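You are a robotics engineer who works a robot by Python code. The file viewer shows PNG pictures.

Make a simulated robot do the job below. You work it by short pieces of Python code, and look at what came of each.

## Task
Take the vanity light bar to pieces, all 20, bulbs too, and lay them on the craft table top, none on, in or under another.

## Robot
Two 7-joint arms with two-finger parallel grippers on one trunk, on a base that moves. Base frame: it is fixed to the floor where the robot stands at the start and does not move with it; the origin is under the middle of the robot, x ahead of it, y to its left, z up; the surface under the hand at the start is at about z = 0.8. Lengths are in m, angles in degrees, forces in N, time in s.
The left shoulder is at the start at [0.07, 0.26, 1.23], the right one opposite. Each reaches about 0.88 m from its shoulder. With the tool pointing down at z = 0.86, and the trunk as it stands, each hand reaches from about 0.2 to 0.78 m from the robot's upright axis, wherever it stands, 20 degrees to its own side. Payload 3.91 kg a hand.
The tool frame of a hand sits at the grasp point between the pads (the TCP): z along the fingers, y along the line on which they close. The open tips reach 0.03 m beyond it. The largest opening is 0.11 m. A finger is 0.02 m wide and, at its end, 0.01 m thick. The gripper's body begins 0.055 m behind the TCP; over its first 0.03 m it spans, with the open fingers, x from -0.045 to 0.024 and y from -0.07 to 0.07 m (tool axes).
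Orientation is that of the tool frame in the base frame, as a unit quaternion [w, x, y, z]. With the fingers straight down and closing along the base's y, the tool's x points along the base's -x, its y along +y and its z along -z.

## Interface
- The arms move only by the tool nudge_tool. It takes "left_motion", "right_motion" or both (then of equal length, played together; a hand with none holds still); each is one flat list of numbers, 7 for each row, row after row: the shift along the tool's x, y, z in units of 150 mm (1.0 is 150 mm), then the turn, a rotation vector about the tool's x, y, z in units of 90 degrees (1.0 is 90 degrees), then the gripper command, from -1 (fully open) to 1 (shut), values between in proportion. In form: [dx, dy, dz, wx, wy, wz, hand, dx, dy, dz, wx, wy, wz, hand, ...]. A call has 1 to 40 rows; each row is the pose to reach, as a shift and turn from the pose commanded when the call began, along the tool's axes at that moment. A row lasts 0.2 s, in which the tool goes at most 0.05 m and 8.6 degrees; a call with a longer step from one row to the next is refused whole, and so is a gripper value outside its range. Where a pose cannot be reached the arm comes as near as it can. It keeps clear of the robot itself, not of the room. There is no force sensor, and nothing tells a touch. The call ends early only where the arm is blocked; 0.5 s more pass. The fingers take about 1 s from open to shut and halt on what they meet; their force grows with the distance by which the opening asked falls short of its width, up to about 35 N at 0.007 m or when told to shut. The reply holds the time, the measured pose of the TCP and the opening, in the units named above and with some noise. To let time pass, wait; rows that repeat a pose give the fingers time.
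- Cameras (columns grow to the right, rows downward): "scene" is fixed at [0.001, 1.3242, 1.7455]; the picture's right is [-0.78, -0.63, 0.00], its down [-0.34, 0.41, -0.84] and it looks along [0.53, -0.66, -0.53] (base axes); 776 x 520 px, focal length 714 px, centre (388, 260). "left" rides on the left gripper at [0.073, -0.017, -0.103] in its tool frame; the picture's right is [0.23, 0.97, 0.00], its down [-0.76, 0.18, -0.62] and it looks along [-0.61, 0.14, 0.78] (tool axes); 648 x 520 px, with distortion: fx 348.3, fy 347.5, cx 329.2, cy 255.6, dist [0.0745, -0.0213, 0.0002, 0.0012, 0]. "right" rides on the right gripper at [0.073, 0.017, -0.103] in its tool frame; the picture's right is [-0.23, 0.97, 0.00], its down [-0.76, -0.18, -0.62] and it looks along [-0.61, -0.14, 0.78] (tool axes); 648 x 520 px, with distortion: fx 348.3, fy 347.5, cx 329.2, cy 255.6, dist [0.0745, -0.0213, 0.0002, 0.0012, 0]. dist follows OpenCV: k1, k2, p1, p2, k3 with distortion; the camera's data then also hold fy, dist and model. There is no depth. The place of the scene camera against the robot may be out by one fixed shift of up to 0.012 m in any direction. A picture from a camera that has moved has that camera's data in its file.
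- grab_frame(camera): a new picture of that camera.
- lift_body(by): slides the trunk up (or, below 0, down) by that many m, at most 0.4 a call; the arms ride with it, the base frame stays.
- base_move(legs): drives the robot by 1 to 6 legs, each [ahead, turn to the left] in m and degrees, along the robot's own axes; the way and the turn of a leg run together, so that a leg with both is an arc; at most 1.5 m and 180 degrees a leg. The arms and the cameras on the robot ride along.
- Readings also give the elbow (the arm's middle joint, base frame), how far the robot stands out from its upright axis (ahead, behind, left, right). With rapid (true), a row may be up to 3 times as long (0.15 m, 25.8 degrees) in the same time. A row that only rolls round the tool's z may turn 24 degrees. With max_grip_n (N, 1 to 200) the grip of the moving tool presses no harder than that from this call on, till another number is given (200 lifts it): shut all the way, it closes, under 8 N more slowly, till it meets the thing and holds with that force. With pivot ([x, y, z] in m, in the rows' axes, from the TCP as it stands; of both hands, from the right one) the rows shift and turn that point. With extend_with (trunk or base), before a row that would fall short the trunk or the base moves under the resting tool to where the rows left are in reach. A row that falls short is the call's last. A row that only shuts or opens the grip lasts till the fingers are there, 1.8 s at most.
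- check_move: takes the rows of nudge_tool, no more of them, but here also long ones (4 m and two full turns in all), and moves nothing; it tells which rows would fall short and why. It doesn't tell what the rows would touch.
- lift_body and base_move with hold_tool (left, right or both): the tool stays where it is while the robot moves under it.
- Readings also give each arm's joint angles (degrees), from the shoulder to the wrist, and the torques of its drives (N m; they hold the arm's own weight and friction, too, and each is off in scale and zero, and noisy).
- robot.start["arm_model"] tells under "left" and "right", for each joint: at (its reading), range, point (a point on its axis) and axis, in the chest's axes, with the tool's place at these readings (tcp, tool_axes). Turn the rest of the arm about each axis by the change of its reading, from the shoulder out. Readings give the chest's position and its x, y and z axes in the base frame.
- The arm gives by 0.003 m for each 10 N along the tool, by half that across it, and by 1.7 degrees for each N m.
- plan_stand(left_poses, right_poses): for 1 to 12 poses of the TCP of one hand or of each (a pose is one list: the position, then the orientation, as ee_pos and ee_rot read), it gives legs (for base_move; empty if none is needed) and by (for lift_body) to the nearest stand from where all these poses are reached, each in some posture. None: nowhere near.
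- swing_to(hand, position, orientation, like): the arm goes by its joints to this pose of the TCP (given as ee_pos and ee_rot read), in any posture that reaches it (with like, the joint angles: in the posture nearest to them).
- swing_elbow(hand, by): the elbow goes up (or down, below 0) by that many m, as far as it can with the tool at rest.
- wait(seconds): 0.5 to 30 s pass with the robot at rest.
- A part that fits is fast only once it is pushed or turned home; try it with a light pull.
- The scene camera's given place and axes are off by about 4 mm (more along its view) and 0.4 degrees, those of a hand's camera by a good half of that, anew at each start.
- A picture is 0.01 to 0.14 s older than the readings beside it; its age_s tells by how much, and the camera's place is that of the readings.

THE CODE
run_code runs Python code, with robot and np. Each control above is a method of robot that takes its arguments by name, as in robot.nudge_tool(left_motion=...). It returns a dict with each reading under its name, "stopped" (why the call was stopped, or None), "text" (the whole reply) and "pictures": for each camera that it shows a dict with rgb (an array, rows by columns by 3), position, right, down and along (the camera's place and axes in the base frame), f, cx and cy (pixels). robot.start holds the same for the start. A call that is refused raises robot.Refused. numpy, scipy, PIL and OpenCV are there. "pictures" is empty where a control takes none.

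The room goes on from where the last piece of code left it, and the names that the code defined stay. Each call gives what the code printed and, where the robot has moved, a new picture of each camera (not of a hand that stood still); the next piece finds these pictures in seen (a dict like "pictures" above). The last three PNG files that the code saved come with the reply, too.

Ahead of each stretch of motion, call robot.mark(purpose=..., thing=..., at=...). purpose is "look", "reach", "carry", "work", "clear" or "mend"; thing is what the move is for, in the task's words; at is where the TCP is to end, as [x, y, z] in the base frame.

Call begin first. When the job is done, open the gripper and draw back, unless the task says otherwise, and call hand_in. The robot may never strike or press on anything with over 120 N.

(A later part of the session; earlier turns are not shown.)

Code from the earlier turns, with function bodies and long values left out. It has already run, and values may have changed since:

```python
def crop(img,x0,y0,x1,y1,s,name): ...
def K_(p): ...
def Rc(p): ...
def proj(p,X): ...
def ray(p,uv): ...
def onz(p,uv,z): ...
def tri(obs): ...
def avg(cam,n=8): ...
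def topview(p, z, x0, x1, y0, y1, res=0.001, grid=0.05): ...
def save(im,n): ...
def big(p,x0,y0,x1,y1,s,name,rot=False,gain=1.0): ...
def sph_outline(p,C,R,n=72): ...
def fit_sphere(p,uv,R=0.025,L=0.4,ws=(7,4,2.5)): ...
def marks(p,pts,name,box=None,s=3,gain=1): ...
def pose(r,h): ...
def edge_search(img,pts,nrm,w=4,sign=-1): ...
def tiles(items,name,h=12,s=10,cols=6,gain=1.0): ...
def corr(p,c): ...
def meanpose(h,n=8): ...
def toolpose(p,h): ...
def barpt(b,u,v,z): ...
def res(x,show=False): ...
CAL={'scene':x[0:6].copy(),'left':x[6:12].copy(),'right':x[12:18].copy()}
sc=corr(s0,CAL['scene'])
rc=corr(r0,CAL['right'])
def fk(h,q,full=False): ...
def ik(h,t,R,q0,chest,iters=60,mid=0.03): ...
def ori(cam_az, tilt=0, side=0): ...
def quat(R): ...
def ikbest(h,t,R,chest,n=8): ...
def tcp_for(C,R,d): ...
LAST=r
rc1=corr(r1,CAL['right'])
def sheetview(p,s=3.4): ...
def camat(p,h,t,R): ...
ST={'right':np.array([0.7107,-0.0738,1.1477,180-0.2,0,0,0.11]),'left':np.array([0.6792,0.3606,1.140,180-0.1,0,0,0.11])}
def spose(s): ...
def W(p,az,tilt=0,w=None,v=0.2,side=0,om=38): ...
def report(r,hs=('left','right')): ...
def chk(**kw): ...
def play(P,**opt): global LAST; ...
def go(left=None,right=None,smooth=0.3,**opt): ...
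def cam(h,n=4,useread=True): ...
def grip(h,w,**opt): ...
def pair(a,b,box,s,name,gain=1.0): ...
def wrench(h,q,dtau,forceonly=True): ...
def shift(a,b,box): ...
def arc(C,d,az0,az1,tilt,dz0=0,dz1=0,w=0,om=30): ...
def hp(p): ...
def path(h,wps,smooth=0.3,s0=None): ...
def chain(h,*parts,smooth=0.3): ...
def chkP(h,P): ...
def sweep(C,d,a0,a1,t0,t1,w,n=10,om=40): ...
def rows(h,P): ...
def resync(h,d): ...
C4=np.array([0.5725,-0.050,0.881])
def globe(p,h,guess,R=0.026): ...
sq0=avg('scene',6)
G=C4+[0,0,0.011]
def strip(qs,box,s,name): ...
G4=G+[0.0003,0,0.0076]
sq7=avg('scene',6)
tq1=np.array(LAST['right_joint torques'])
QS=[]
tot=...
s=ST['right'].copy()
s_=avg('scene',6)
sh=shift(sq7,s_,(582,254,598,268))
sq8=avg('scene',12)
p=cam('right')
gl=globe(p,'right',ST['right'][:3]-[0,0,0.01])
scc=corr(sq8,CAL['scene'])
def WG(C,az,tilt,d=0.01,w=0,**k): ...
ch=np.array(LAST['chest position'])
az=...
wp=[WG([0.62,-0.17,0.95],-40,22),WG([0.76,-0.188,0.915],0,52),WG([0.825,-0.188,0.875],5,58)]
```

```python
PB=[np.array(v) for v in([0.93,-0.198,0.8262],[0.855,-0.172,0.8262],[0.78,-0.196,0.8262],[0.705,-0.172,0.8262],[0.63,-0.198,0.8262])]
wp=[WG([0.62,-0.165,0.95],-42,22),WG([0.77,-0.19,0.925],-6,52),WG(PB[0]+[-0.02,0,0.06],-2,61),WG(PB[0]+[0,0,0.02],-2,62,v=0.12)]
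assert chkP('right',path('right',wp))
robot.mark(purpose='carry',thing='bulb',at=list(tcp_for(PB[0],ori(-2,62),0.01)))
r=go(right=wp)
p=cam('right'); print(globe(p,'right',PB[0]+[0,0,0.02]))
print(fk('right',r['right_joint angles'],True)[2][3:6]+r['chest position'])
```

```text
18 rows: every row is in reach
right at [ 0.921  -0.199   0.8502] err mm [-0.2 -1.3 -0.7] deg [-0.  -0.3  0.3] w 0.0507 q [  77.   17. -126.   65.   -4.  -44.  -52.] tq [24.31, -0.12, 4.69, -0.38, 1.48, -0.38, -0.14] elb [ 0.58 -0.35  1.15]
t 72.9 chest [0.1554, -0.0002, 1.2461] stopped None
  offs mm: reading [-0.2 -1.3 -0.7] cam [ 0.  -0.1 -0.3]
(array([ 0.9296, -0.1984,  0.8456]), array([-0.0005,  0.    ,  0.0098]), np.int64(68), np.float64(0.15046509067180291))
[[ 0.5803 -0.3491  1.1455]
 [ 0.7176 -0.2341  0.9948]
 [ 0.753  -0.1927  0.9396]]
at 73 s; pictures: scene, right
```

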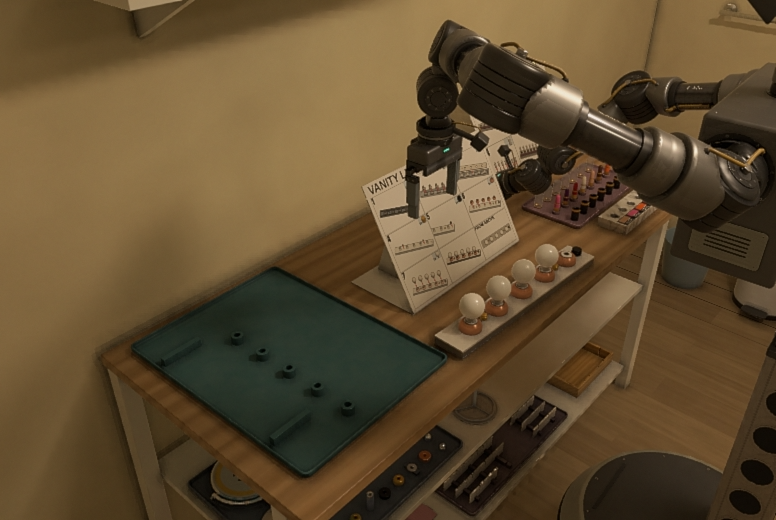

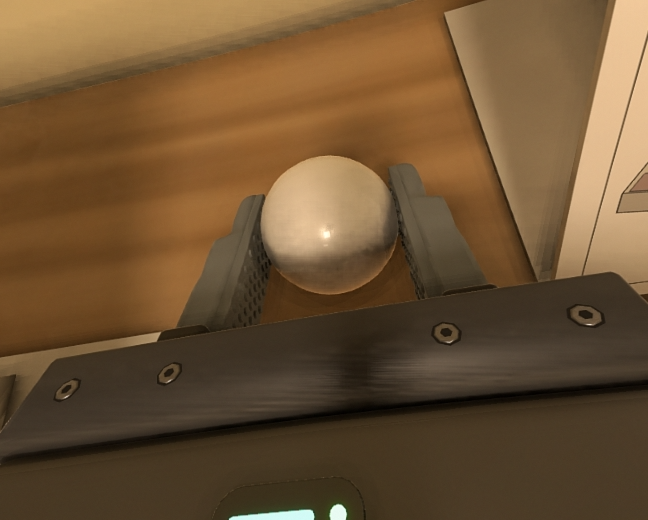

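```python
tq1=np.array(LAST['right_joint torques']); p_above=p
r=go(right=[WG(PB[0]+[0,0,0.005],-2,62,v=0.05),WG(PB[0],-2,62,v=0.015)])
print(wrench('right',r['right_joint angles'],np.array(r['right_joint torques'])-tq1))
p=cam('right'); print(globe(p,'right',PB[0]))
```

```text
right at [ 0.9213 -0.1961  0.8309] err mm [0.1 1.6 0. ] deg [-0.  -0.4 -0. ] w 0.0507 q [  75.   16. -127.   61.   -2.  -43.  -52.] tq [22.53, -0.04, 4.23, -0.74, 1.28, -0.28, -0.12] elb [ 0.58 -0.34  1.13]
t 74.1 chest [0.1549, -0.0002, 1.2461] stopped None
(array([ 2.2839, -0.1417, -2.8174]), array([-0.7689, -0.2179, -0.0264, -0.088 ,  0.0563, -0.0547,  0.0199]))
  offs mm: reading [0.1 1.6 0. ] cam [-0.1 -0.   0.8]
(array([ 0.9297, -0.1975,  0.8262]), array([-0.0005,  0.    ,  0.0098]), np.int64(69), np.float64(0.11622653197164852))
at 74 s; pictures: scene, right
```

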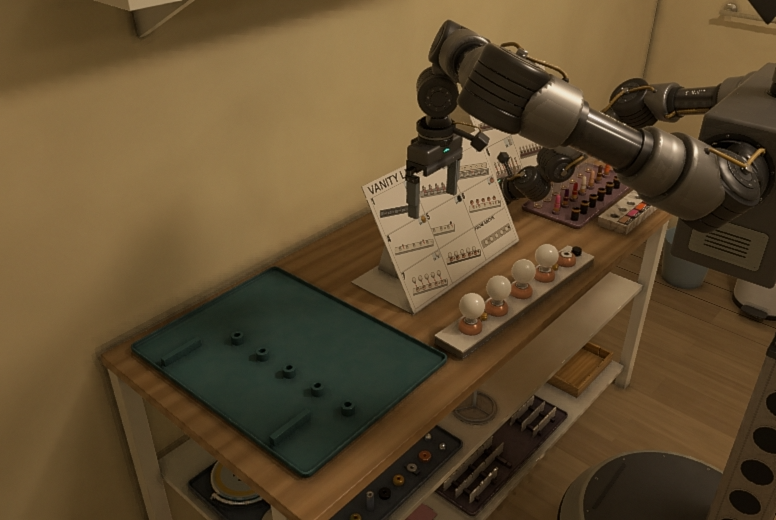

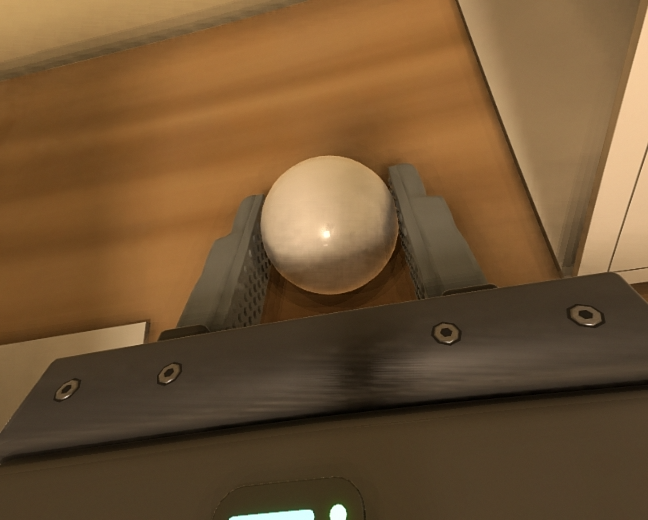

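```python
tq2=np.array(LAST['right_joint torques'])
r=go(right=[WG(PB[0]-[0,0,0.0015],-2,62,v=0.015)])
F=wrench('right',r['right_joint angles'],np.array(r['right_joint torques'])-tq2); print(F)
p=cam('right'); print(globe(p,'right',PB[0]))
robot.mark(purpose='clear',thing='bulb',at=list(ST['right'][:3]))
r=grip('right',0.064)
print(wrench('right',r['right_joint angles'],np.array(r['right_joint torques'])-tq2))
p=cam('right'); print(globe(p,'right',PB[0]))
```

```text
right at [ 0.9216 -0.1972  0.8298] err mm [0.4 0.5 0.4] deg [-0.  -0.4 -0. ] w 0.0507 q [  74.   16. -127.   61.   -2.  -43.  -52.] tq [21.57, -0.63, 4.04, -0.63, 1.07, -0.07, -0.08] elb [ 0.58 -0.34  1.13]
t 74.7 chest [0.155, -0.0003, 1.2461] stopped None
(array([ 1.1634,  0.511 , -2.1058]), array([ 0.0216, -0.2975,  0.0765, -0.0592, -0.0519, -0.0262,  0.0399]))
  offs mm: reading [0.4 0.5 0.4] cam [ 0.1 -0.5  0.3]
(array([ 0.9298, -0.198 ,  0.8247]), array([-0.0005,  0.    ,  0.0098]), np.int64(69), np.float64(0.10457647417212632))
right at [ 0.921  -0.1962  0.8303] err mm [-0.2  1.5  0.9] deg [ 0.  -0.3  0.2] w 0.0638 q [  74.   16. -127.   61.   -2.  -43.  -52.] tq [24.01, -0.42, 4.65, -0.62, 1.32, -0.42, -0.08] elb [ 0.58 -0.34  1.13]
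t 75.5 chest [0.1554, -0.0004, 1.246] stopped None
(array([-1.7157, -0.0706,  2.1286]), array([ 0.7135, -0.2941,  0.1301, -0.0169, -0.1321,  0.005 ,  0.0401]))
  offs mm: reading [-0.2  1.5  0.9] cam [ 1.  -0.6 -0.4]
(array([ 0.9296, -0.1995,  0.8261]), array([0.0008, 0.0019, 0.0089]), np.int64(72), np.float64(0.113648703727554))
at 76 s; pictures: scene, right
```

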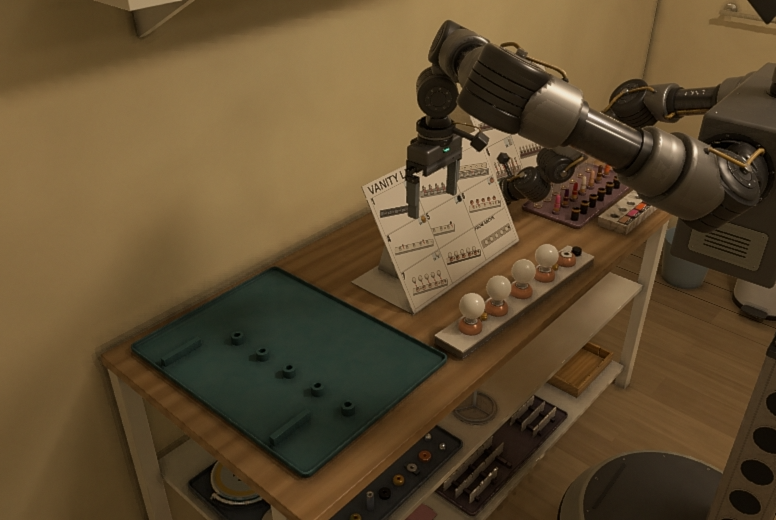

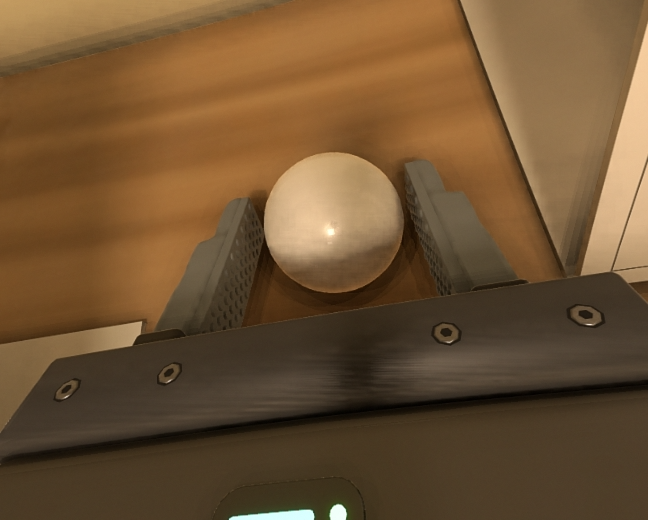

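```python
p=cam('right'); print(globe(p,'right',PB[0]))
wp=[WG(PB[0]+[-0.012,0,0.035],-2,60,w=0.066,v=0.08),WG(PB[0]+[-0.07,0.004,0.085],-6,48,w=0.066)]
robot.mark(purpose='clear',thing='bulb',at=list(wp[-1]['s'][:3]))
r=go(right=wp)
p=cam('right'); print(globe(p,'right',PB[0]))
big(p,200,60,460,300,4,'a.png')
```

```text
offs mm: reading [-0.2  1.5  0.9] cam [ 1.  -0.6 -0.4]
(array([ 0.9296, -0.1995,  0.8261]), array([0.0008, 0.0019, 0.0089]), np.int64(72), np.float64(0.11378999215030225))
right at [ 0.8527 -0.1946  0.9176] err mm [ 0.1 -1.4 -0.3] deg [ 0.1 -0.1  0. ] w 0.0658 q [  82.   25. -105.   87.  -46.  -49.  -36.] tq [22.8, -0.01, 6.71, 1.54, 0.72, -0.47, -0.07] elb [ 0.57 -0.39  1.19]
t 77.4 chest [0.1554, -0.0002, 1.2461] stopped None
  offs mm: reading [ 0.1 -1.4 -0.3] cam [ 0.5 -1.4 -0. ]
(array([ 0.9288, -0.1989,  0.8264]), array([-0.0172, -0.003 ,  0.1177]), np.int64(70), np.float64(0.07263542618379219))
at 77 s; pictures: scene, right, a.png
```

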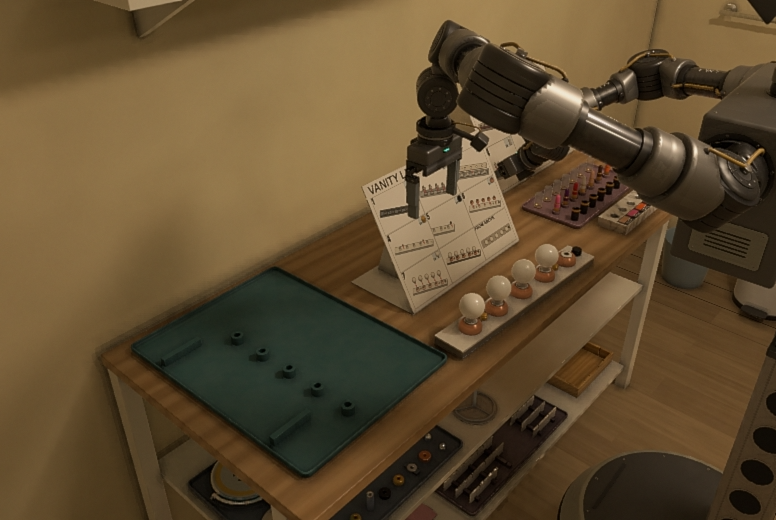

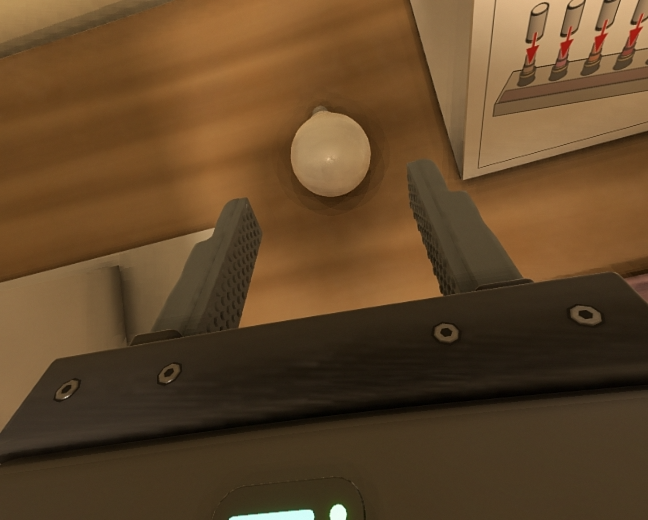

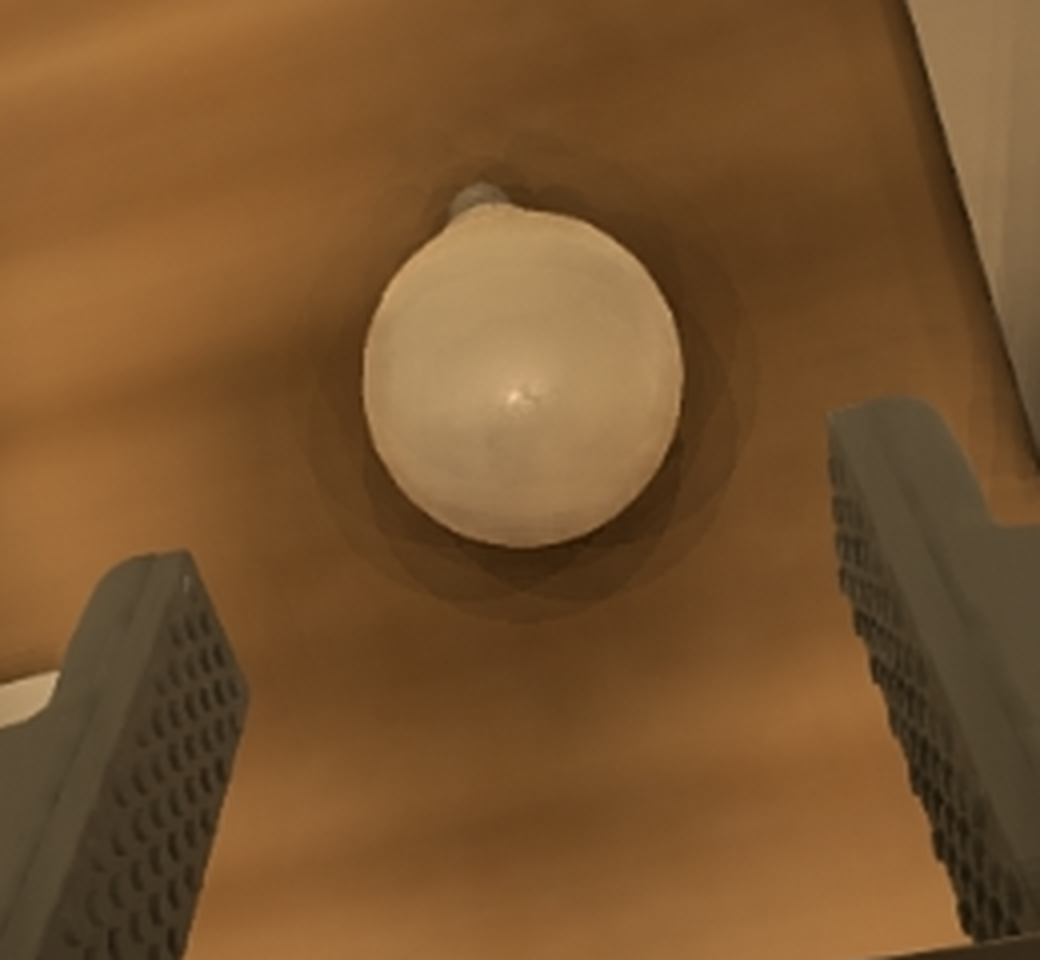

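```python
B3=np.array([0.5818,0.0395,0.8805])
def reach_limits(h,pre,C,cands):
    for a in cands:
        if chkP(h,pre(a)): return a
def pre3(a): return chain('right',[WG([0.70,-0.185,0.945],-20,22,w=0.066),WG([0.625,-0.12,0.965],-42,0,w=0.066)],[WG(B3+[0,0,0.058],a,0,w=0.066,om=112)],smooth=0.2)
lo=reach_limits('right',lambda a:np.vstack([pre3(a),path('right',[WG(B3,a,0,w=0.066)],0.3,pre3(a)[-1])]),B3,(-150,-140,-130)); print(lo)
lo+=6
robot.mark(purpose='reach',thing='bulb',at=list(B3+[0,0,0.01]))
r=play({'right':pre3(lo)})
p=cam('right'); print(globe(p,'right',B3))
```

```text
19 rows: every row is in reach
-150
Traceback (most recent call last):
  File "code44", line 10, in <module>
    r=play({'right':pre3(lo)})
  File "code14", line 45, in play
    r=robot.nudge_tool(**{h+'_motion':rows(h,p) for h,p in P.items()},**opt); LAST=r
Refused: row 11 steps farther than a row can; nothing moved
at 77 s; pictures: scene
```

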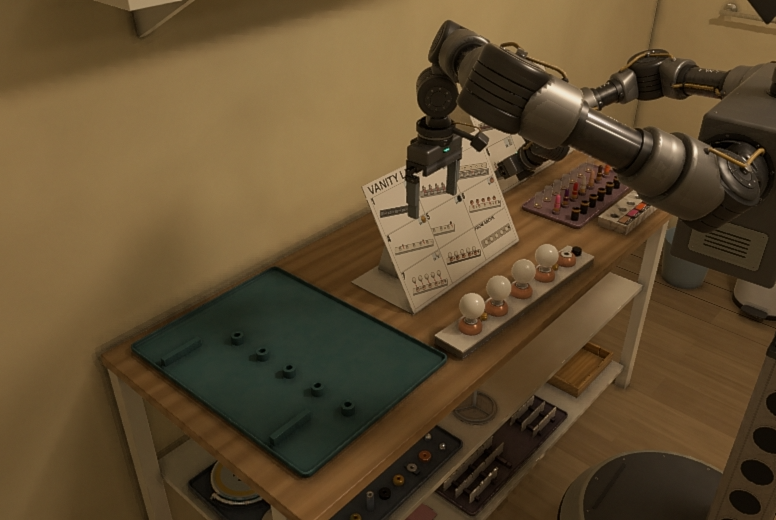

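```python
wp=[WG([0.70,-0.185,0.955],-32,24,w=0.066,om=41),WG([0.625,-0.125,0.97],-72,6,w=0.066,om=41),WG(B3+[0,-0.01,0.075],-122,0,w=0.066,om=41),WG(B3+[0,0,0.05],-144,0,w=0.066,om=41)]
assert chkP('right',path('right',wp))
r=go(right=wp)
p=cam('right'); gl=globe(p,'right',B3); print(gl)
```

```text
20 rows: every row is in reach
right at [0.5825 0.0399 0.9428] err mm [0.7 0.4 2.3] deg [ 0.3 -0.   0. ] w 0.0658 q [  98.   -7. -109.   98.  -69.    5.  159.] tq [18.81, 0.87, 6.01, -0.13, -0.14, 0.16, -0.04] elb [ 0.6  -0.18  1.29]
t 81.9 chest [0.1555, 0.0004, 1.2449] stopped None
  offs mm: reading [0.7 0.4 2.3] cam [ 0.4 -0.8 -0.3]
(array([0.581 , 0.0401, 0.8814]), array([0.0007, 0.0011, 0.0598]), np.int64(60), np.float64(0.08687089205206208))
at 82 s; pictures: scene, right
```

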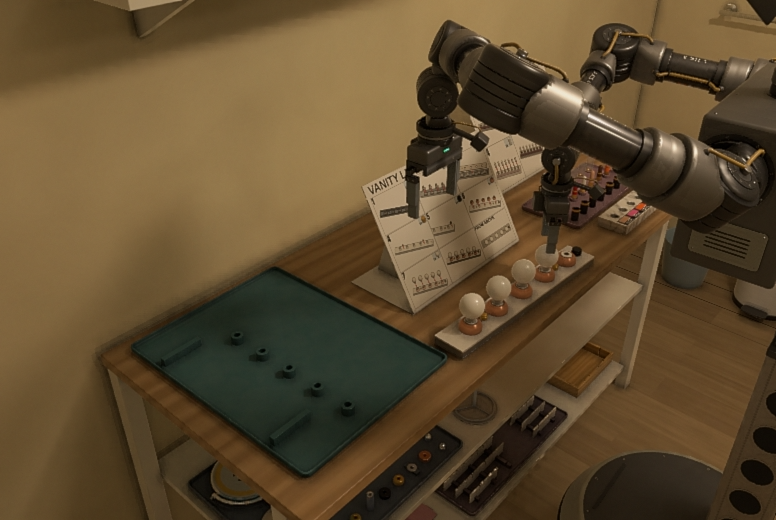

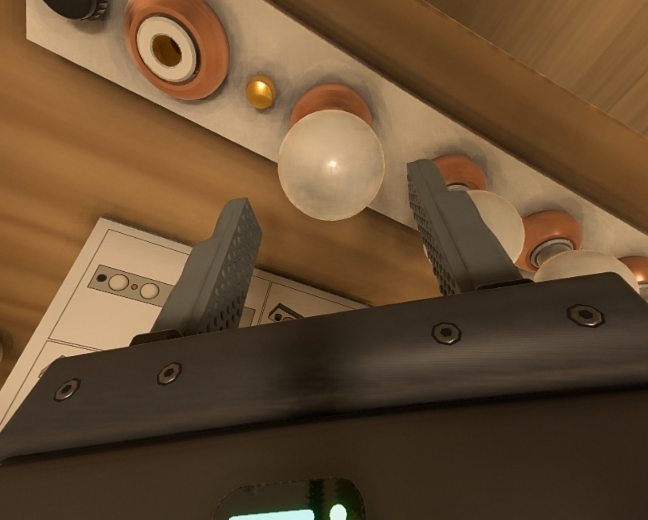

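```python
PITCH=0.00254
def gr(s,w): s=s.copy(); s[6]=w; return s[None]
def cycle(h,C,lo,hi,done,back=True,pre=None,extra=0.0):
    # close, turn lo->hi, open, wind back. done: degrees already unscrewed
    P=[] if pre is None else [pre]
    s=ST[h] if pre is None else pre[-1]
    P.append(gr(s,0)); z=(done+hi-lo)/360*PITCH+extra
    P.append(path(h,[WG(C+[0,0,z],hi,0,w=0,om=116)],0.3,P[-1][-1]))
    if back is not False:
        P.append(gr(P[-1][-1],0.062)); P.append(path(h,[WG(C+[0,0,z],lo if back is True else back,0,w=0.062,om=116)],0.3,P[-1][-1]))
    return np.vstack(P)
B3=np.array([0.581,0.040,0.881])
lo,hi=-144,180
P=cycle('right',B3,lo,hi,0,pre=path('right',[WG(B3,lo,0,w=0.064,v=0.09)]))
assert chkP('right',P)
r=go(right=[WG(B3,lo,0,w=0.064,v=0.09)])
p=cam('right'); gl=globe(p,'right',B3); print(gl); sB=avg('scene',6)
assert np.linalg.norm(gl[1][:2])<0.002
robot.mark(purpose='work',thing='bulb',at=list(B3+[0,0,0.018]))
r=play({'right':cycle('right',B3,lo,hi,0)})
p=cam('right'); gl=globe(p,'right',B3+[0,0,0.002]); print(gl); s_=avg('scene',6)
for nm,b in[('bulb1',(484,274,512,302)),('cup4',(556,258,578,268)),('cornerR',(582,254,598,268))]: print(nm,shift(sB,s_,b))
```

```text
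39 rows: every row is in reach
right at [0.5828 0.0393 0.8907] err mm [ 1.8 -0.7 -0.3] deg [0.1 0.  0. ] w 0.0635 q [  92.   -8. -112.   94.  -67.    1.  156.] tq [19.15, 0.28, 5.88, 0.84, 0.05, 0.01, -0.08] elb [ 0.6  -0.18  1.25]
t 83.2 chest [0.1555, 0.0006, 1.2449] stopped None
  offs mm: reading [ 1.8 -0.7 -0.3] cam [ 1.1 -0.7 -1. ]
(array([0.5807, 0.0402, 0.8813]), array([0.0006, 0.0013, 0.0093]), np.int64(62), np.float64(0.11787492892387011))
right at [0.5813 0.04   0.8935] err mm [0.3 0.  0.2] deg [ 0.2 -0.3 -0.1] w 0.0618 q [  89.   -7. -108.   94.  -72.   -2.  155.] tq [19.89, -0.47, 6.25, 1.28, -0.06, 0.01, -0.14] elb [ 0.6  -0.18  1.23]
t 91.7 chest [0.1568, 0.0, 1.247] stopped None
  offs mm: reading [0.3 0.  0.2] cam [ 0.7  0.3 -1.7]
(array([0.5816, 0.0407, 0.8831]), array([-0.0004,  0.0003,  0.0097]), np.int64(58), np.float64(0.15115687085064988))
bulb1 [0.01 0.01 1.  ]
cup4 [-0.09 -0.02  0.97]
cornerR [-0.03 -0.02  1.  ]
at 92 s; pictures: scene, right
```

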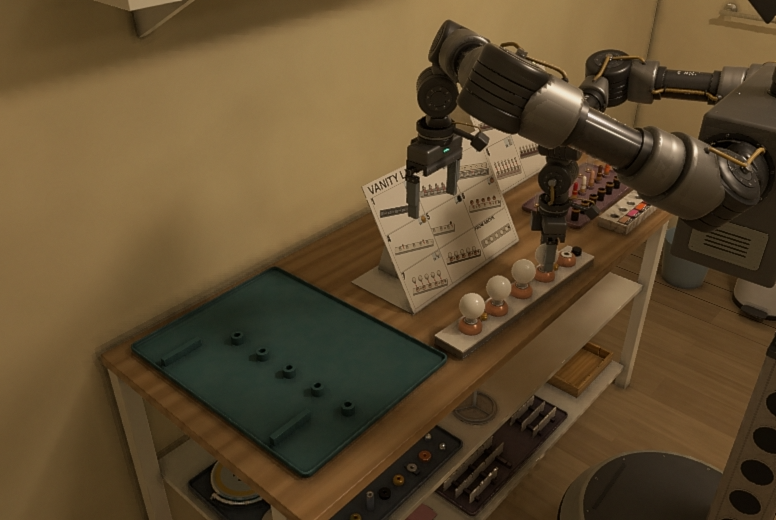

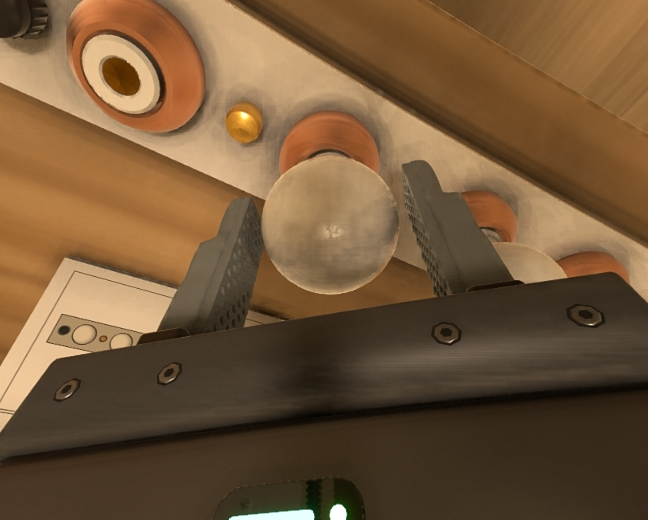

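```python
def strokes(h,C,lo,hi,done,n,lastback=None):
    for k in range(n):
        P=cycle(h,C,lo,hi,done,back=(lastback if(k==n-1 and lastback is not None) else True)); assert chkP(h,P)
        play({h:P}); done+=hi-lo
        p=cam(h); gl=globe(p,h,C+[0,0,done/360*PITCH]); print(done,gl); assert np.linalg.norm(gl[1][:2])<0.003
    return done
def finish(h,C,lo,end,done,box):
    # last stroke, then a light lift; returns how far the cup fell behind the hand
    P=cycle(h,C,lo,end,done,back=False,extra=0.0005); assert chkP(h,P); play({h:P})
    a=cam(h); tq=np.array(LAST[h+'_joint torques']); sa=avg('scene',4); za=LAST[h+'_ee_pos'][2]
    s=ST[h].copy(); go(**{h:[W(s[:3]+[0,0,0.0035],s[3],0,0,v=0.02)]})
    b=cam(h); sb=avg('scene',4)
    F=wrench(h,LAST[h+'_joint angles'],np.array(LAST[h+'_joint torques'])-tq)[0]
    print('total',done+end-lo,'F',F,'rise',LAST[h+'_ee_pos'][2]-za,'cup in hand view',shift(a,b,(290,100,370,140)),'scene',shift(sa,sb,box))
    strip([a,b],(270,90,390,190),5,'a.png')
done=strokes('right',B3,lo,hi,324,2)
finish('right',B3,lo,25,done,(582,254,598,268))
```

```text
34 rows: every row is in reach
right at [0.5812 0.04   0.8958] err mm [0.2 0.  0.2] deg [ 0.  -0.1 -0.3] w 0.0618 q [  89.   -7. -108.   94.  -72.   -2.  155.] tq [18.94, -1.0, 6.4, 1.21, -0.15, 0.01, -0.04] elb [ 0.6  -0.18  1.24]
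t 100.1 chest [0.1572, 0.0002, 1.2529] stopped None
  offs mm: reading [0.2 0.  0.2] cam [ 0.5 -0.2 -0. ]
648 (array([0.581 , 0.0403, 0.8863]), array([-0.    ,  0.0004,  0.0093]), np.int64(62), np.float64(0.1340544398804318))
34 rows: every row is in reach
right at [0.5813 0.041  0.8989] err mm [0.3 1.  1. ] deg [ 0.1 -0.2 -0.4] w 0.0617 q [ 81.  -6. -96.  91. -85.  -9. 151.] tq [19.83, -1.64, 6.03, 1.77, 0.01, 0.16, -0.14] elb [ 0.6  -0.19  1.19]
t 108.3 chest [0.1569, 0.0005, 1.2526] stopped None
  offs mm: reading [0.3 1.  1. ] cam [-0.1 -0.5  0.2]
972 (array([0.5814, 0.0393, 0.8885]), array([ 0.0002, -0.0009,  0.0098]), np.int64(61), np.float64(0.10539812729210322))
10 rows: every row is in reach
right at [0.5821 0.0409 0.8995] err mm [ 1.1  0.9 -0.1] deg [ 0.2 -0.2  0.1] w 0.0504 q [ 100.  -12. -123.   97.  -54.    6.   -7.] tq [18.69, 0.95, 5.2, -0.6, -0.1, -0.06, -0.05] elb [ 0.59 -0.15  1.3 ]
t 111.6 chest [0.1568, 0.0002, 1.2534] stopped None
  offs mm: reading [ 1.1  0.9 -0.1] cam [0.  0.5 0.1]
right at [0.5809 0.0402 0.9034] err mm [-0.1  0.2  0.3] deg [ 0.1 -0.1 -0. ] w 0.0504 q [ 101.  -12. -123.   97.  -54.    6.   -7.] tq [19.39, 1.78, 4.91, -0.74, 0.0, 0.0, -0.13] elb [ 0.59 -0.16  1.3 ]
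t 112.6 chest [0.1569, 0.0003, 1.2534] stopped None
  offs mm: reading [-0.1  0.2  0.3] cam [-0.5 -0.2 -2. ]
total 1141 F [ 0.0438 -0.1032  0.8325] rise 0.0039000000000000146 cup in hand view [-1.07 -0.77  0.99] scene [-0.08 -0.07  1.  ]
at 113 s; pictures: scene, right, a.png
```

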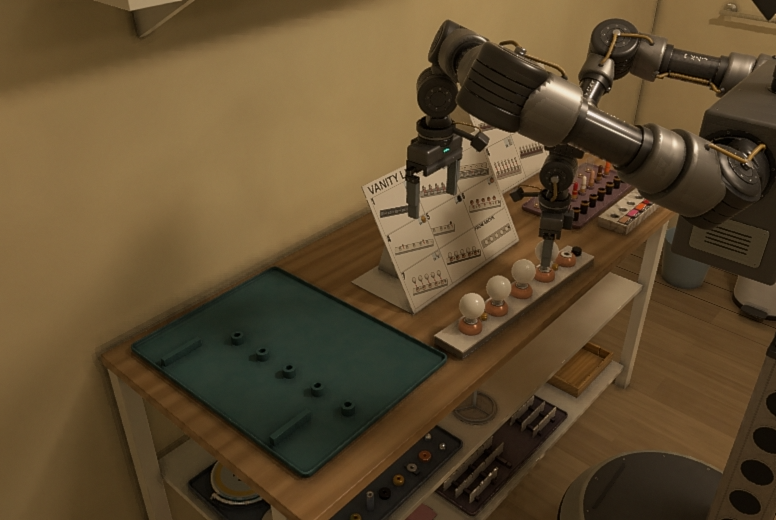

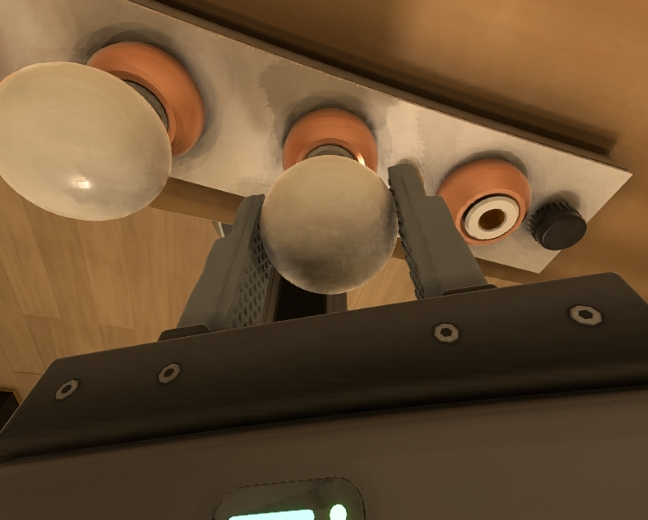

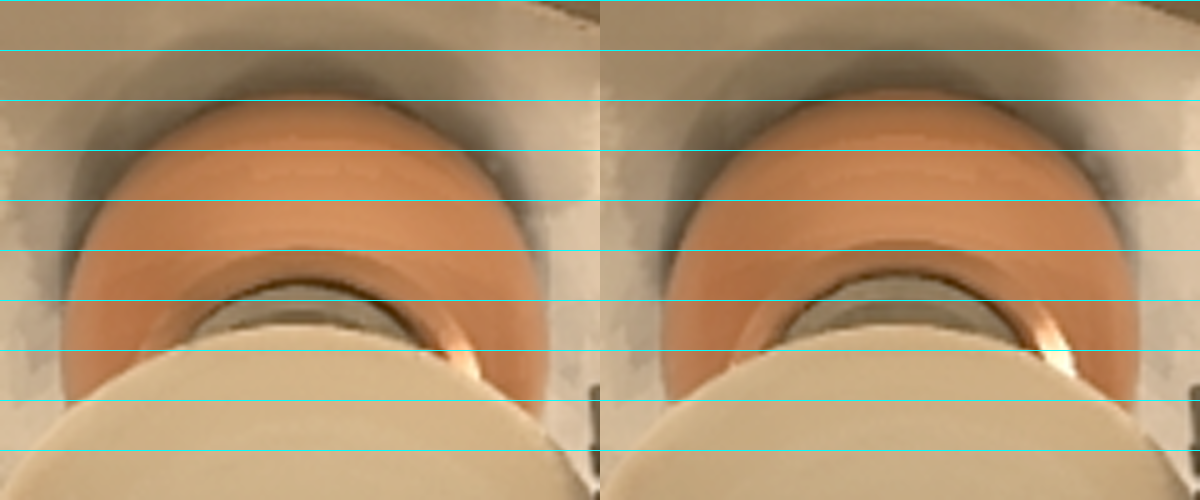

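```python
def lay(h,dest,az,via,tilt=62):
    s=ST[h].copy(); C=s[:3]-[0,0,0.01]
    wp=[WG(C+[0,0,0.022],s[3],0,v=0.06),WG(C+[0,0,0.04],s[3],0,v=0.12)]+via+[WG(dest+[-0.008*np.cos(np.radians(az)),-0.008*np.sin(np.radians(az)),0.04],az,tilt-1),WG(dest+[0,0,0.007],az,tilt,v=0.09),WG(dest,az,tilt,v=0.02)]
    P=path(h,wp); assert chkP(h,P)
    robot.mark(purpose='carry',thing='bulb',at=list(P[-1][:3])); play({h:P})
    p=cam(h); a=globe(p,h,dest); print('held',a)
    robot.mark(purpose='clear',thing='bulb',at=list(P[-1][:3])); grip(h,0.064)
    p=cam(h); b=globe(p,h,dest); print('free',b)
D1=np.array([0.857,-0.171,0.8257])
lay('right',D1,4,[WG([0.60,-0.07,0.955],17,16),WG([0.66,-0.17,0.945],9,38),WG([0.77,-0.18,0.91],4,56)])
```

```text
19 rows: every row is in reach
right at [ 0.8476 -0.1709  0.8323] err mm [-0.6  0.7  1.9] deg [ 0.1 -0.3 -0.2] w 0.0504 q [  73.   22. -126.   80.    9.  -52.  -66.] tq [19.94, -0.57, 4.66, 1.14, 1.19, -0.1, -0.1] elb [ 0.56 -0.38  1.12]
t 116.7 chest [0.1555, 0.0009, 1.2506] stopped None
  offs mm: reading [-0.6  0.7  1.9] cam [-0.   1.4  1.6]
held (array([ 0.8564, -0.1704,  0.827 ]), array([-0.0002,  0.    ,  0.0096]), np.int64(67), np.float64(0.09128729139940094))
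right at [ 0.8483 -0.1699  0.8308] err mm [0.1 1.7 0.4] deg [ 0.1 -0.3 -0.2] w 0.0645 q [  73.   22. -126.   80.    9.  -52.  -66.] tq [21.79, 0.43, 5.56, 1.4, 1.41, -0.28, -0.05] elb [ 0.56 -0.38  1.13]
t 117.7 chest [0.156, 0.0009, 1.2505] stopped None
  offs mm: reading [0.1 1.7 0.4] cam [ 0.9  0.8 -0.3]
free (array([ 0.857 , -0.1701,  0.8249]), array([-0.001 , -0.    ,  0.0101]), np.int64(72), np.float64(0.09548908501291543))
at 118 s; pictures: scene, right
```

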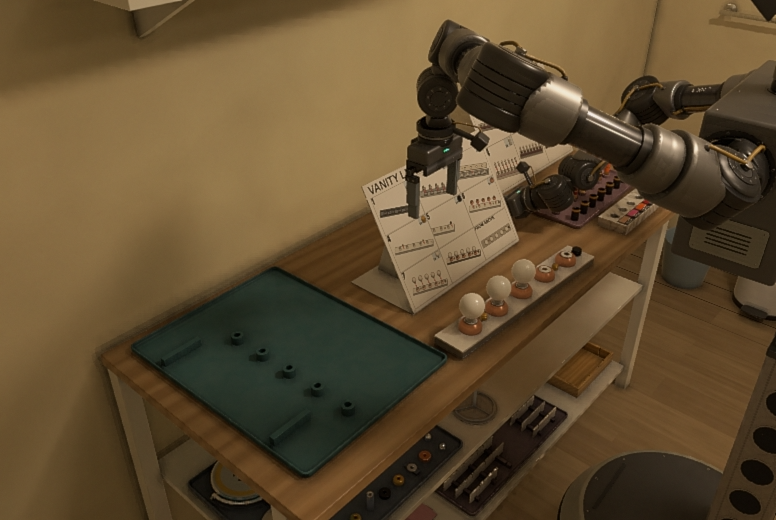

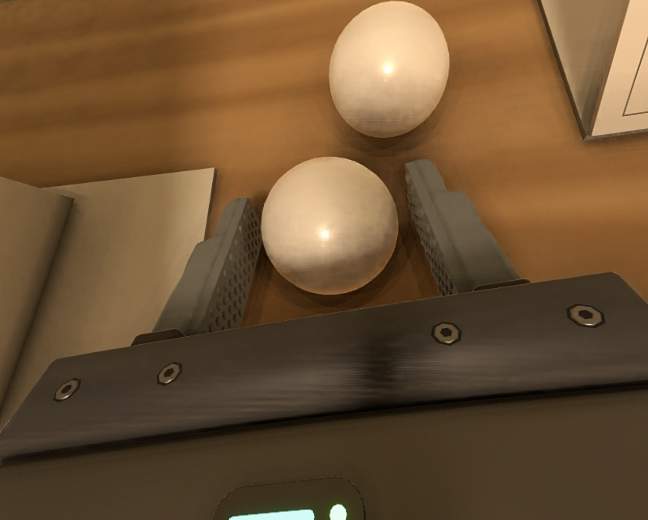

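```python
B2=np.array([0.5895,0.1298,0.881])
def to_bulb(D,az0,B,lo):
    return [WG(D+[-0.012,0,0.035],az0,60,w=0.066,v=0.08),WG(D+[-0.07,-0.008,0.085],az0-10,48,w=0.066,om=41),WG([0.68,-0.175,0.96],-30,26,w=0.066,om=41),WG([0.615,-0.08,0.975],-68,6,w=0.066,om=41),WG(B+[0,-0.012,0.078],lo+20,0,w=0.066,om=41),WG(B+[0,0,0.05],lo,0,w=0.066,om=41)]
for lo in(-135,-125):
    P=path('right',to_bulb(D1,4,B2,lo)); 
    ex=[WG(B2,lo,0)['s']]+[WG(B2,a,0)['s'] for a in np.linspace(lo,lo+324,7)[1:]]
    ex=np.array(ex); ex[:,6]=0.066
    chkP('right',np.vstack([P,ex]))
```

```text
31 rows: right hand would fall short: row 31 (row 31: joint 2, 7 at its end (1 is at the shoulder); short by 0.001 m and 5.0 degrees; another posture of the arm reaches the last pose; with extend_with the robot looks for a place from which the rows are in reach)
30 rows: right hand would fall short: row 30 (row 30: joint 2, 7 at its end (1 is at the shoulder); short by 0.002 m and 14.0 degrees; another posture of the arm reaches the last pose; with extend_with the robot looks for a place from which the rows are in reach)
at 118 s; pictures: scene
```

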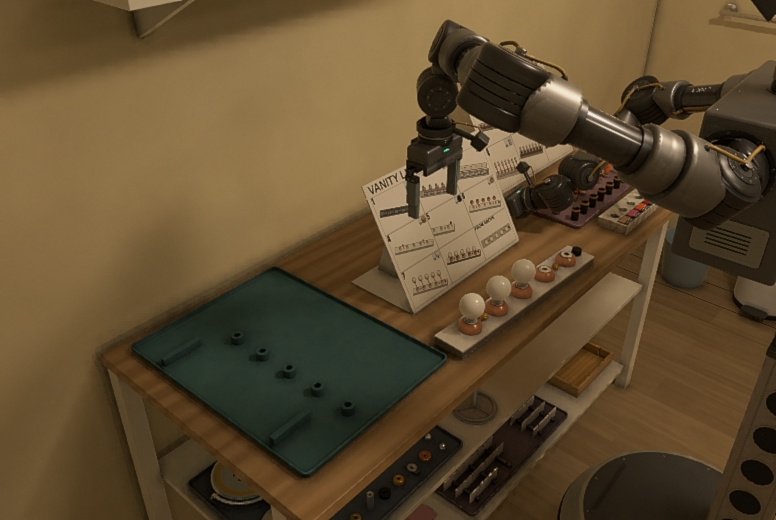

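```python
lo,hi=-138,175
P=path('right',to_bulb(D1,4,B2,lo))
ex=np.array([WG(B2,lo,0)['s']]+[WG(B2,a,0)['s'] for a in np.linspace(lo,hi,7)[1:]]); ex[:,6]=0.066
assert chkP('right',np.vstack([P,ex]))
robot.mark(purpose='clear',thing='bulb',at=list(P[6][:3]))
r=play({'right':P[:7]})
p=cam('right'); print(globe(p,'right',D1),globe(p,'right',PB[0])); big(p,200,20,460,260,4,'a.png')
robot.mark(purpose='reach',thing='bulb',at=list(B2+[0,0,0.01]))
r=play({'right':P[7:]})
p=cam('right'); gl=globe(p,'right',B2); print(gl)
```

```text
31 rows: every row is in reach
right at [ 0.7286 -0.1746  0.9442] err mm [-2.3  1.1  2.5] deg [ 0.2 -0.5  0. ] w 0.0656 q [  91.   17. -111.  107.  -83.  -41.   22.] tq [18.62, -0.28, 4.78, 1.74, -0.51, -0.31, -0.11] elb [ 0.6  -0.34  1.25]
t 120.0 chest [0.1552, 0.0012, 1.2519] stopped None
  offs mm: reading [-2.3  1.1  2.5] cam [-2.7  0.9  1.5]
(array([ 0.8567, -0.1699,  0.8257]), array([ 0.0221, -0.042 ,  0.1667]), np.int64(72), np.float64(0.04998604550046377)) (array([ 0.9418, -0.1989,  0.8085]), array([ 0.0823, -0.0394,  0.2356]), np.int64(29), np.float64(0.21837937899663523))
right at [0.5908 0.1307 0.9417] err mm [1.3 0.9 0.7] deg [ 0.1  0.  -0.2] w 0.0656 q [  96.  -21. -108.   77.  -72.   10.  146.] tq [18.84, 1.2, 5.83, 0.02, 0.0, 0.01, -0.1] elb [ 0.57 -0.1   1.27]
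t 123.8 chest [0.1561, 0.0006, 1.2485] stopped None
  offs mm: reading [1.3 0.9 0.7] cam [0.5 1.  0. ]
(array([0.5892, 0.129 , 0.8818]), array([ 0.0017, -0.0006,  0.0594]), np.int64(63), np.float64(0.07739767544502427))
at 124 s; pictures: scene, right, a.png
```

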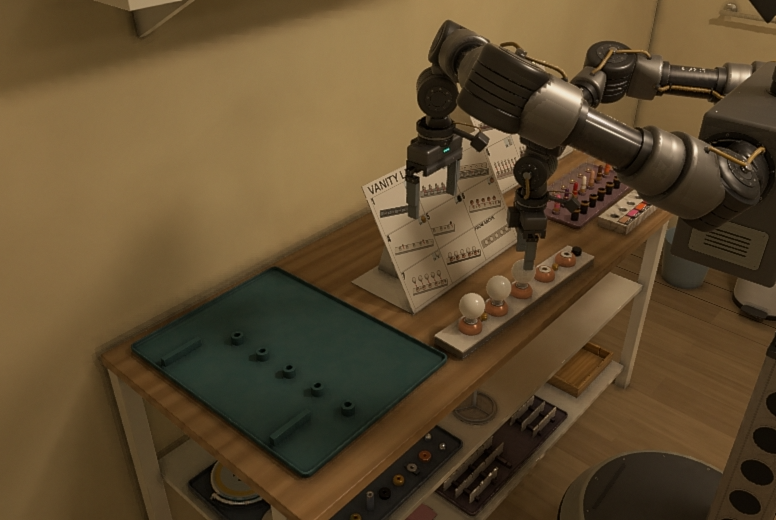

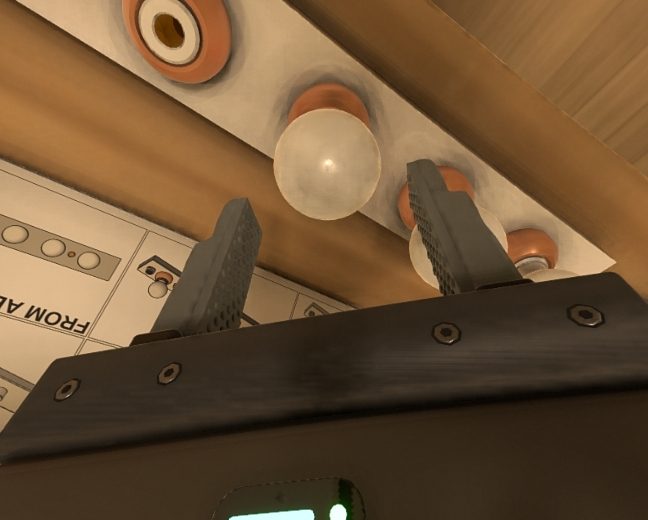

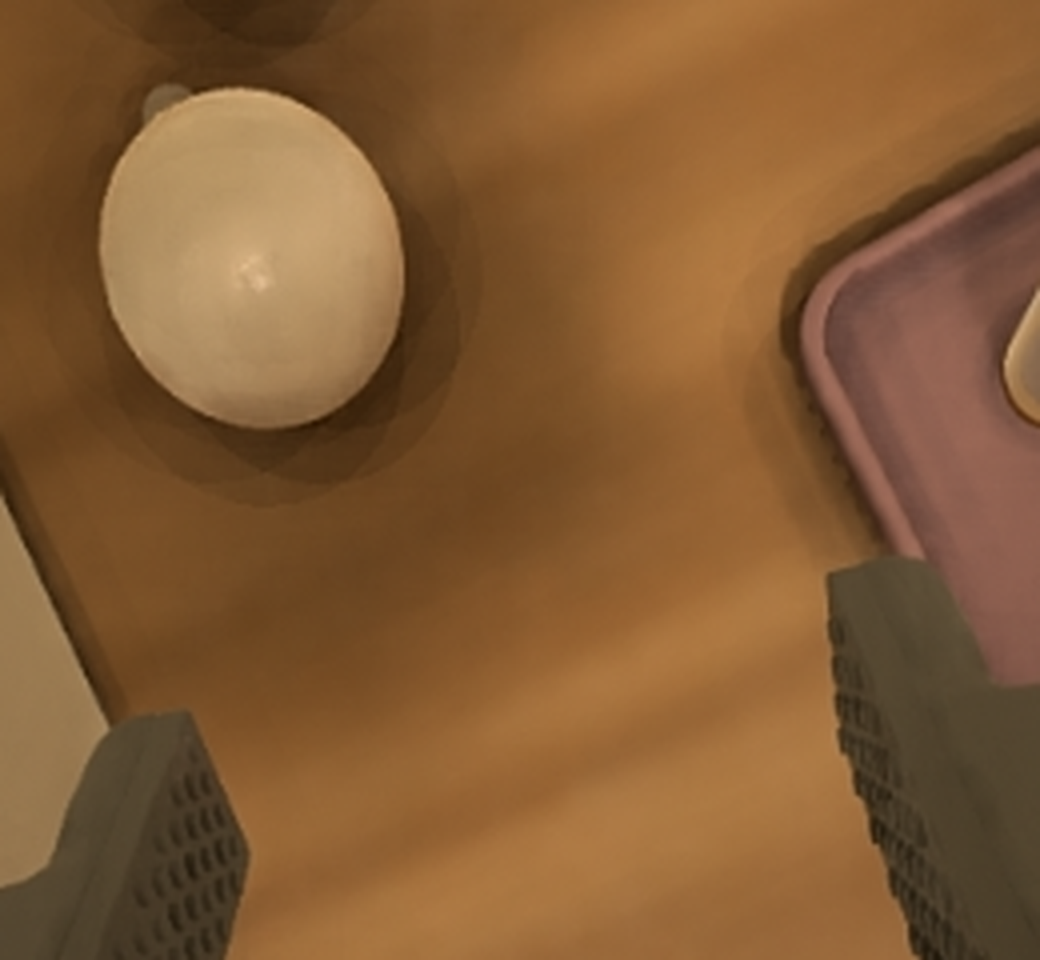

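```python
B2=np.array([0.5888,0.1292,0.881])
r=go(right=[WG(B2,lo,0,w=0.064,v=0.09)])
p=cam('right'); gl=globe(p,'right',B2); print(gl); assert np.linalg.norm(gl[1][:2])<0.0025
robot.mark(purpose='work',thing='bulb',at=list(B2+[0,0,0.018]))
done=strokes('right',B2,lo,hi,0,3)
finish('right',B2,lo,55,done,(535,266,560,282))
```

```text
right at [0.5886 0.13   0.8906] err mm [-0.2  0.8 -0.4] deg [ 0.  -0.1 -0.1] w 0.0645 q [  90.  -22. -113.   74.  -68.    7.  145.] tq [18.28, -0.07, 5.42, -0.04, 0.02, 0.04, -0.11] elb [ 0.57 -0.09  1.24]
t 125.1 chest [0.1548, -0.0007, 1.2507] stopped None
  offs mm: reading [-0.2  0.8 -0.4] cam [ 0.7  0.6 -0.4]
(array([0.5892, 0.1296, 0.8816]), array([-0.0001, -0.0002,  0.0091]), np.int64(64), np.float64(0.1405129076673114))
32 rows: every row is in reach
right at [0.5901 0.1304 0.892 ] err mm [ 1.3  1.2 -1.2] deg [ 0.1 -0.2 -0.1] w 0.0617 q [  88.  -22. -108.   72.  -73.    3.  142.] tq [18.19, -0.83, 5.76, 0.24, -0.16, 0.07, -0.07] elb [ 0.56 -0.09  1.23]
t 133.3 chest [0.1565, 0.0003, 1.2515] stopped None
  offs mm: reading [ 1.3  1.2 -1.2] cam [0.3 1.1 0.1]
313 (array([0.5888, 0.1295, 0.8836]), array([0.0008, 0.    , 0.0092]), np.int64(57), np.float64(0.11208415736508072))
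32 rows: every row is in reach
right at [0.5881 0.13   0.8952] err mm [-0.7  0.8 -0.2] deg [ 0.1  0.  -0.2] w 0.0617 q [  87.  -21. -108.   72.  -73.    3.  142.] tq [19.04, -0.58, 5.82, 0.68, -0.12, 0.13, -0.13] elb [ 0.57 -0.09  1.23]
t 141.4 chest [0.1558, 0.0005, 1.2561] stopped None
  offs mm: reading [-0.7  0.8 -0.2] cam [-2.3  0.  -0.7]
626 (array([0.5883, 0.1294, 0.8857]), array([-0.0004, -0.0004,  0.0094]), np.int64(56), np.float64(0.1125119516266779))
32 rows: every row is in reach
right at [0.5884 0.129  0.8967] err mm [-0.4 -0.2 -0.9] deg [-0.1 -0.1 -0.1] w 0.0621 q [  89.  -21. -108.   73.  -73.    4.  143.] tq [18.28, -1.21, 5.44, 0.15, 0.05, 0.08, -0.11] elb [ 0.56 -0.1   1.23]
t 149.5 chest [0.1559, -0.0009, 1.2486] stopped None
  offs mm: reading [-0.4 -0.2 -0.9] cam [-0.2  1.1 -0.3]
939 (array([0.5889, 0.1301, 0.8879]), array([-0.0006,  0.0003,  0.0093]), np.int64(61), np.float64(0.10498143093823241))
11 rows: every row is in reach
right at [0.5895 0.1301 0.8994] err mm [ 0.7  0.9 -0.1] deg [0.1 0.1 0. ] w 0.0507 q [  96.  -24. -119.   76.  -60.   12.  -43.] tq [18.32, 1.17, 4.99, -0.62, -0.02, 0.06, -0.04] elb [ 0.56 -0.08  1.27]
t 152.8 chest [0.1556, 0.0001, 1.2495] stopped None
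  offs mm: reading [ 0.7  0.9 -0.1] cam [-1.8  1.2 -1.9]
right at [0.5877 0.1297 0.902 ] err mm [-1.1  0.5 -1. ] deg [ 0.   0.  -0.1] w 0.0507 q [  96.  -24. -119.   77.  -60.   13.  -43.] tq [18.69, 1.4, 5.23, -0.8, -0.07, 0.05, -0.07] elb [ 0.56 -0.08  1.27]
t 153.6 chest [0.1556, -0.0001, 1.2496] stopped None
  offs mm: reading [-1.1  0.5 -1. ] cam [-0.8  0.3 -1.9]
total 1132 F [ 0.1245 -0.1602  1.2803] rise 0.0026000000000000467 cup in hand view [ 0.56 -3.81  0.99] scene [ 0.09 -0.03  0.98]
at 154 s; pictures: scene, right, a.png
```

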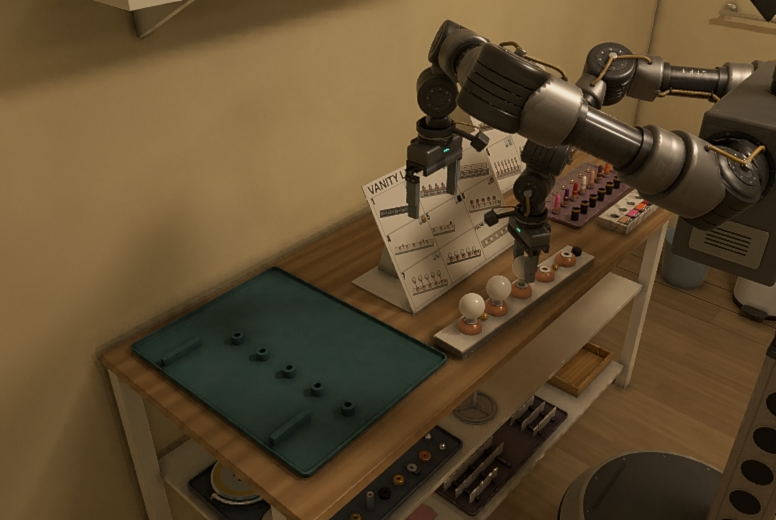

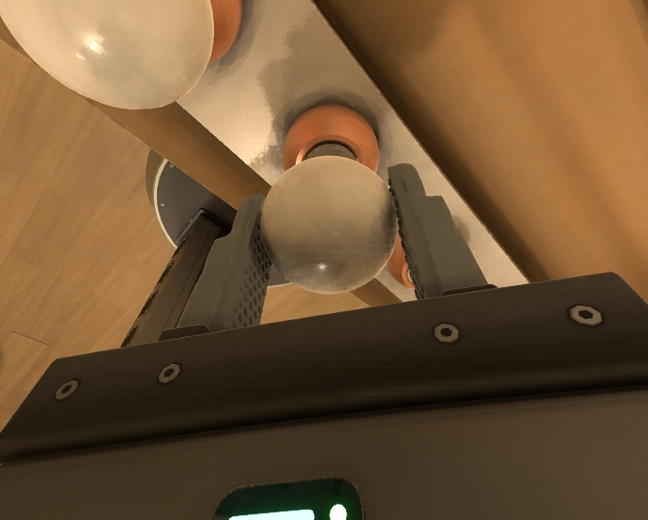

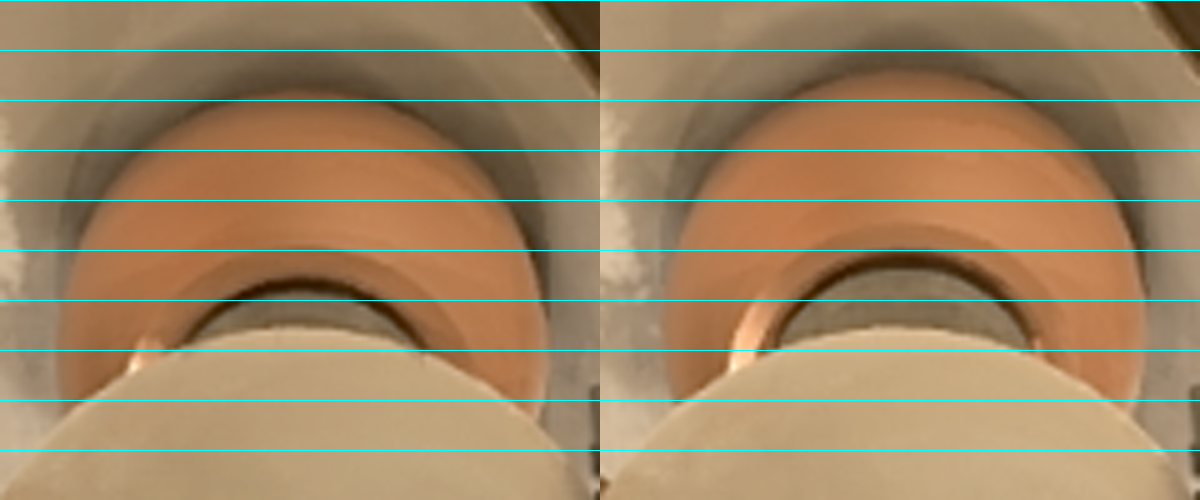

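```python
D2=np.array([0.783,-0.194,0.8253])
lay('right',D2,-7,[WG([0.592,0.0,0.955],36,14),WG([0.625,-0.14,0.945],14,34),WG([0.70,-0.185,0.915],-3,54)])
```

```text
21 rows: every row is in reach
right at [ 0.7742 -0.1934  0.8306] err mm [-0.  -0.5  0.6] deg [-0.1 -0.3 -0.2] w 0.0507 q [  83.   12. -142.   94.  -28.  -72.  -10.] tq [19.57, -1.24, 3.07, 1.29, 0.24, -0.22, -0.07] elb [ 0.59 -0.32  1.18]
t 158.2 chest [0.1541, -0.0006, 1.252] stopped None
  offs mm: reading [-0.  -0.5  0.6] cam [ 1.5 -1.   0.5]
held (array([ 0.7832, -0.1945,  0.8253]), array([-0.0005, -0.    ,  0.0099]), np.int64(63), np.float64(0.09481543050456302))
right at [ 0.775  -0.1918  0.8281] err mm [ 0.8  1.1 -1.9] deg [ 0.2 -0.  -0.4] w 0.0648 q [  83.   12. -142.   94.  -27.  -71.  -10.] tq [21.41, -0.95, 3.62, 0.93, 0.27, -0.68, -0.08] elb [ 0.59 -0.32  1.18]
t 158.8 chest [0.1546, -0.0004, 1.2518] stopped None
  offs mm: reading [ 0.8  1.1 -1.9] cam [ 0.6 -0.2 -1.5]
free (array([ 0.7835, -0.1934,  0.8253]), array([ 0.001 , -0.0003,  0.0095]), np.int64(72), np.float64(0.11529628567710551))
at 159 s; pictures: scene, right
```

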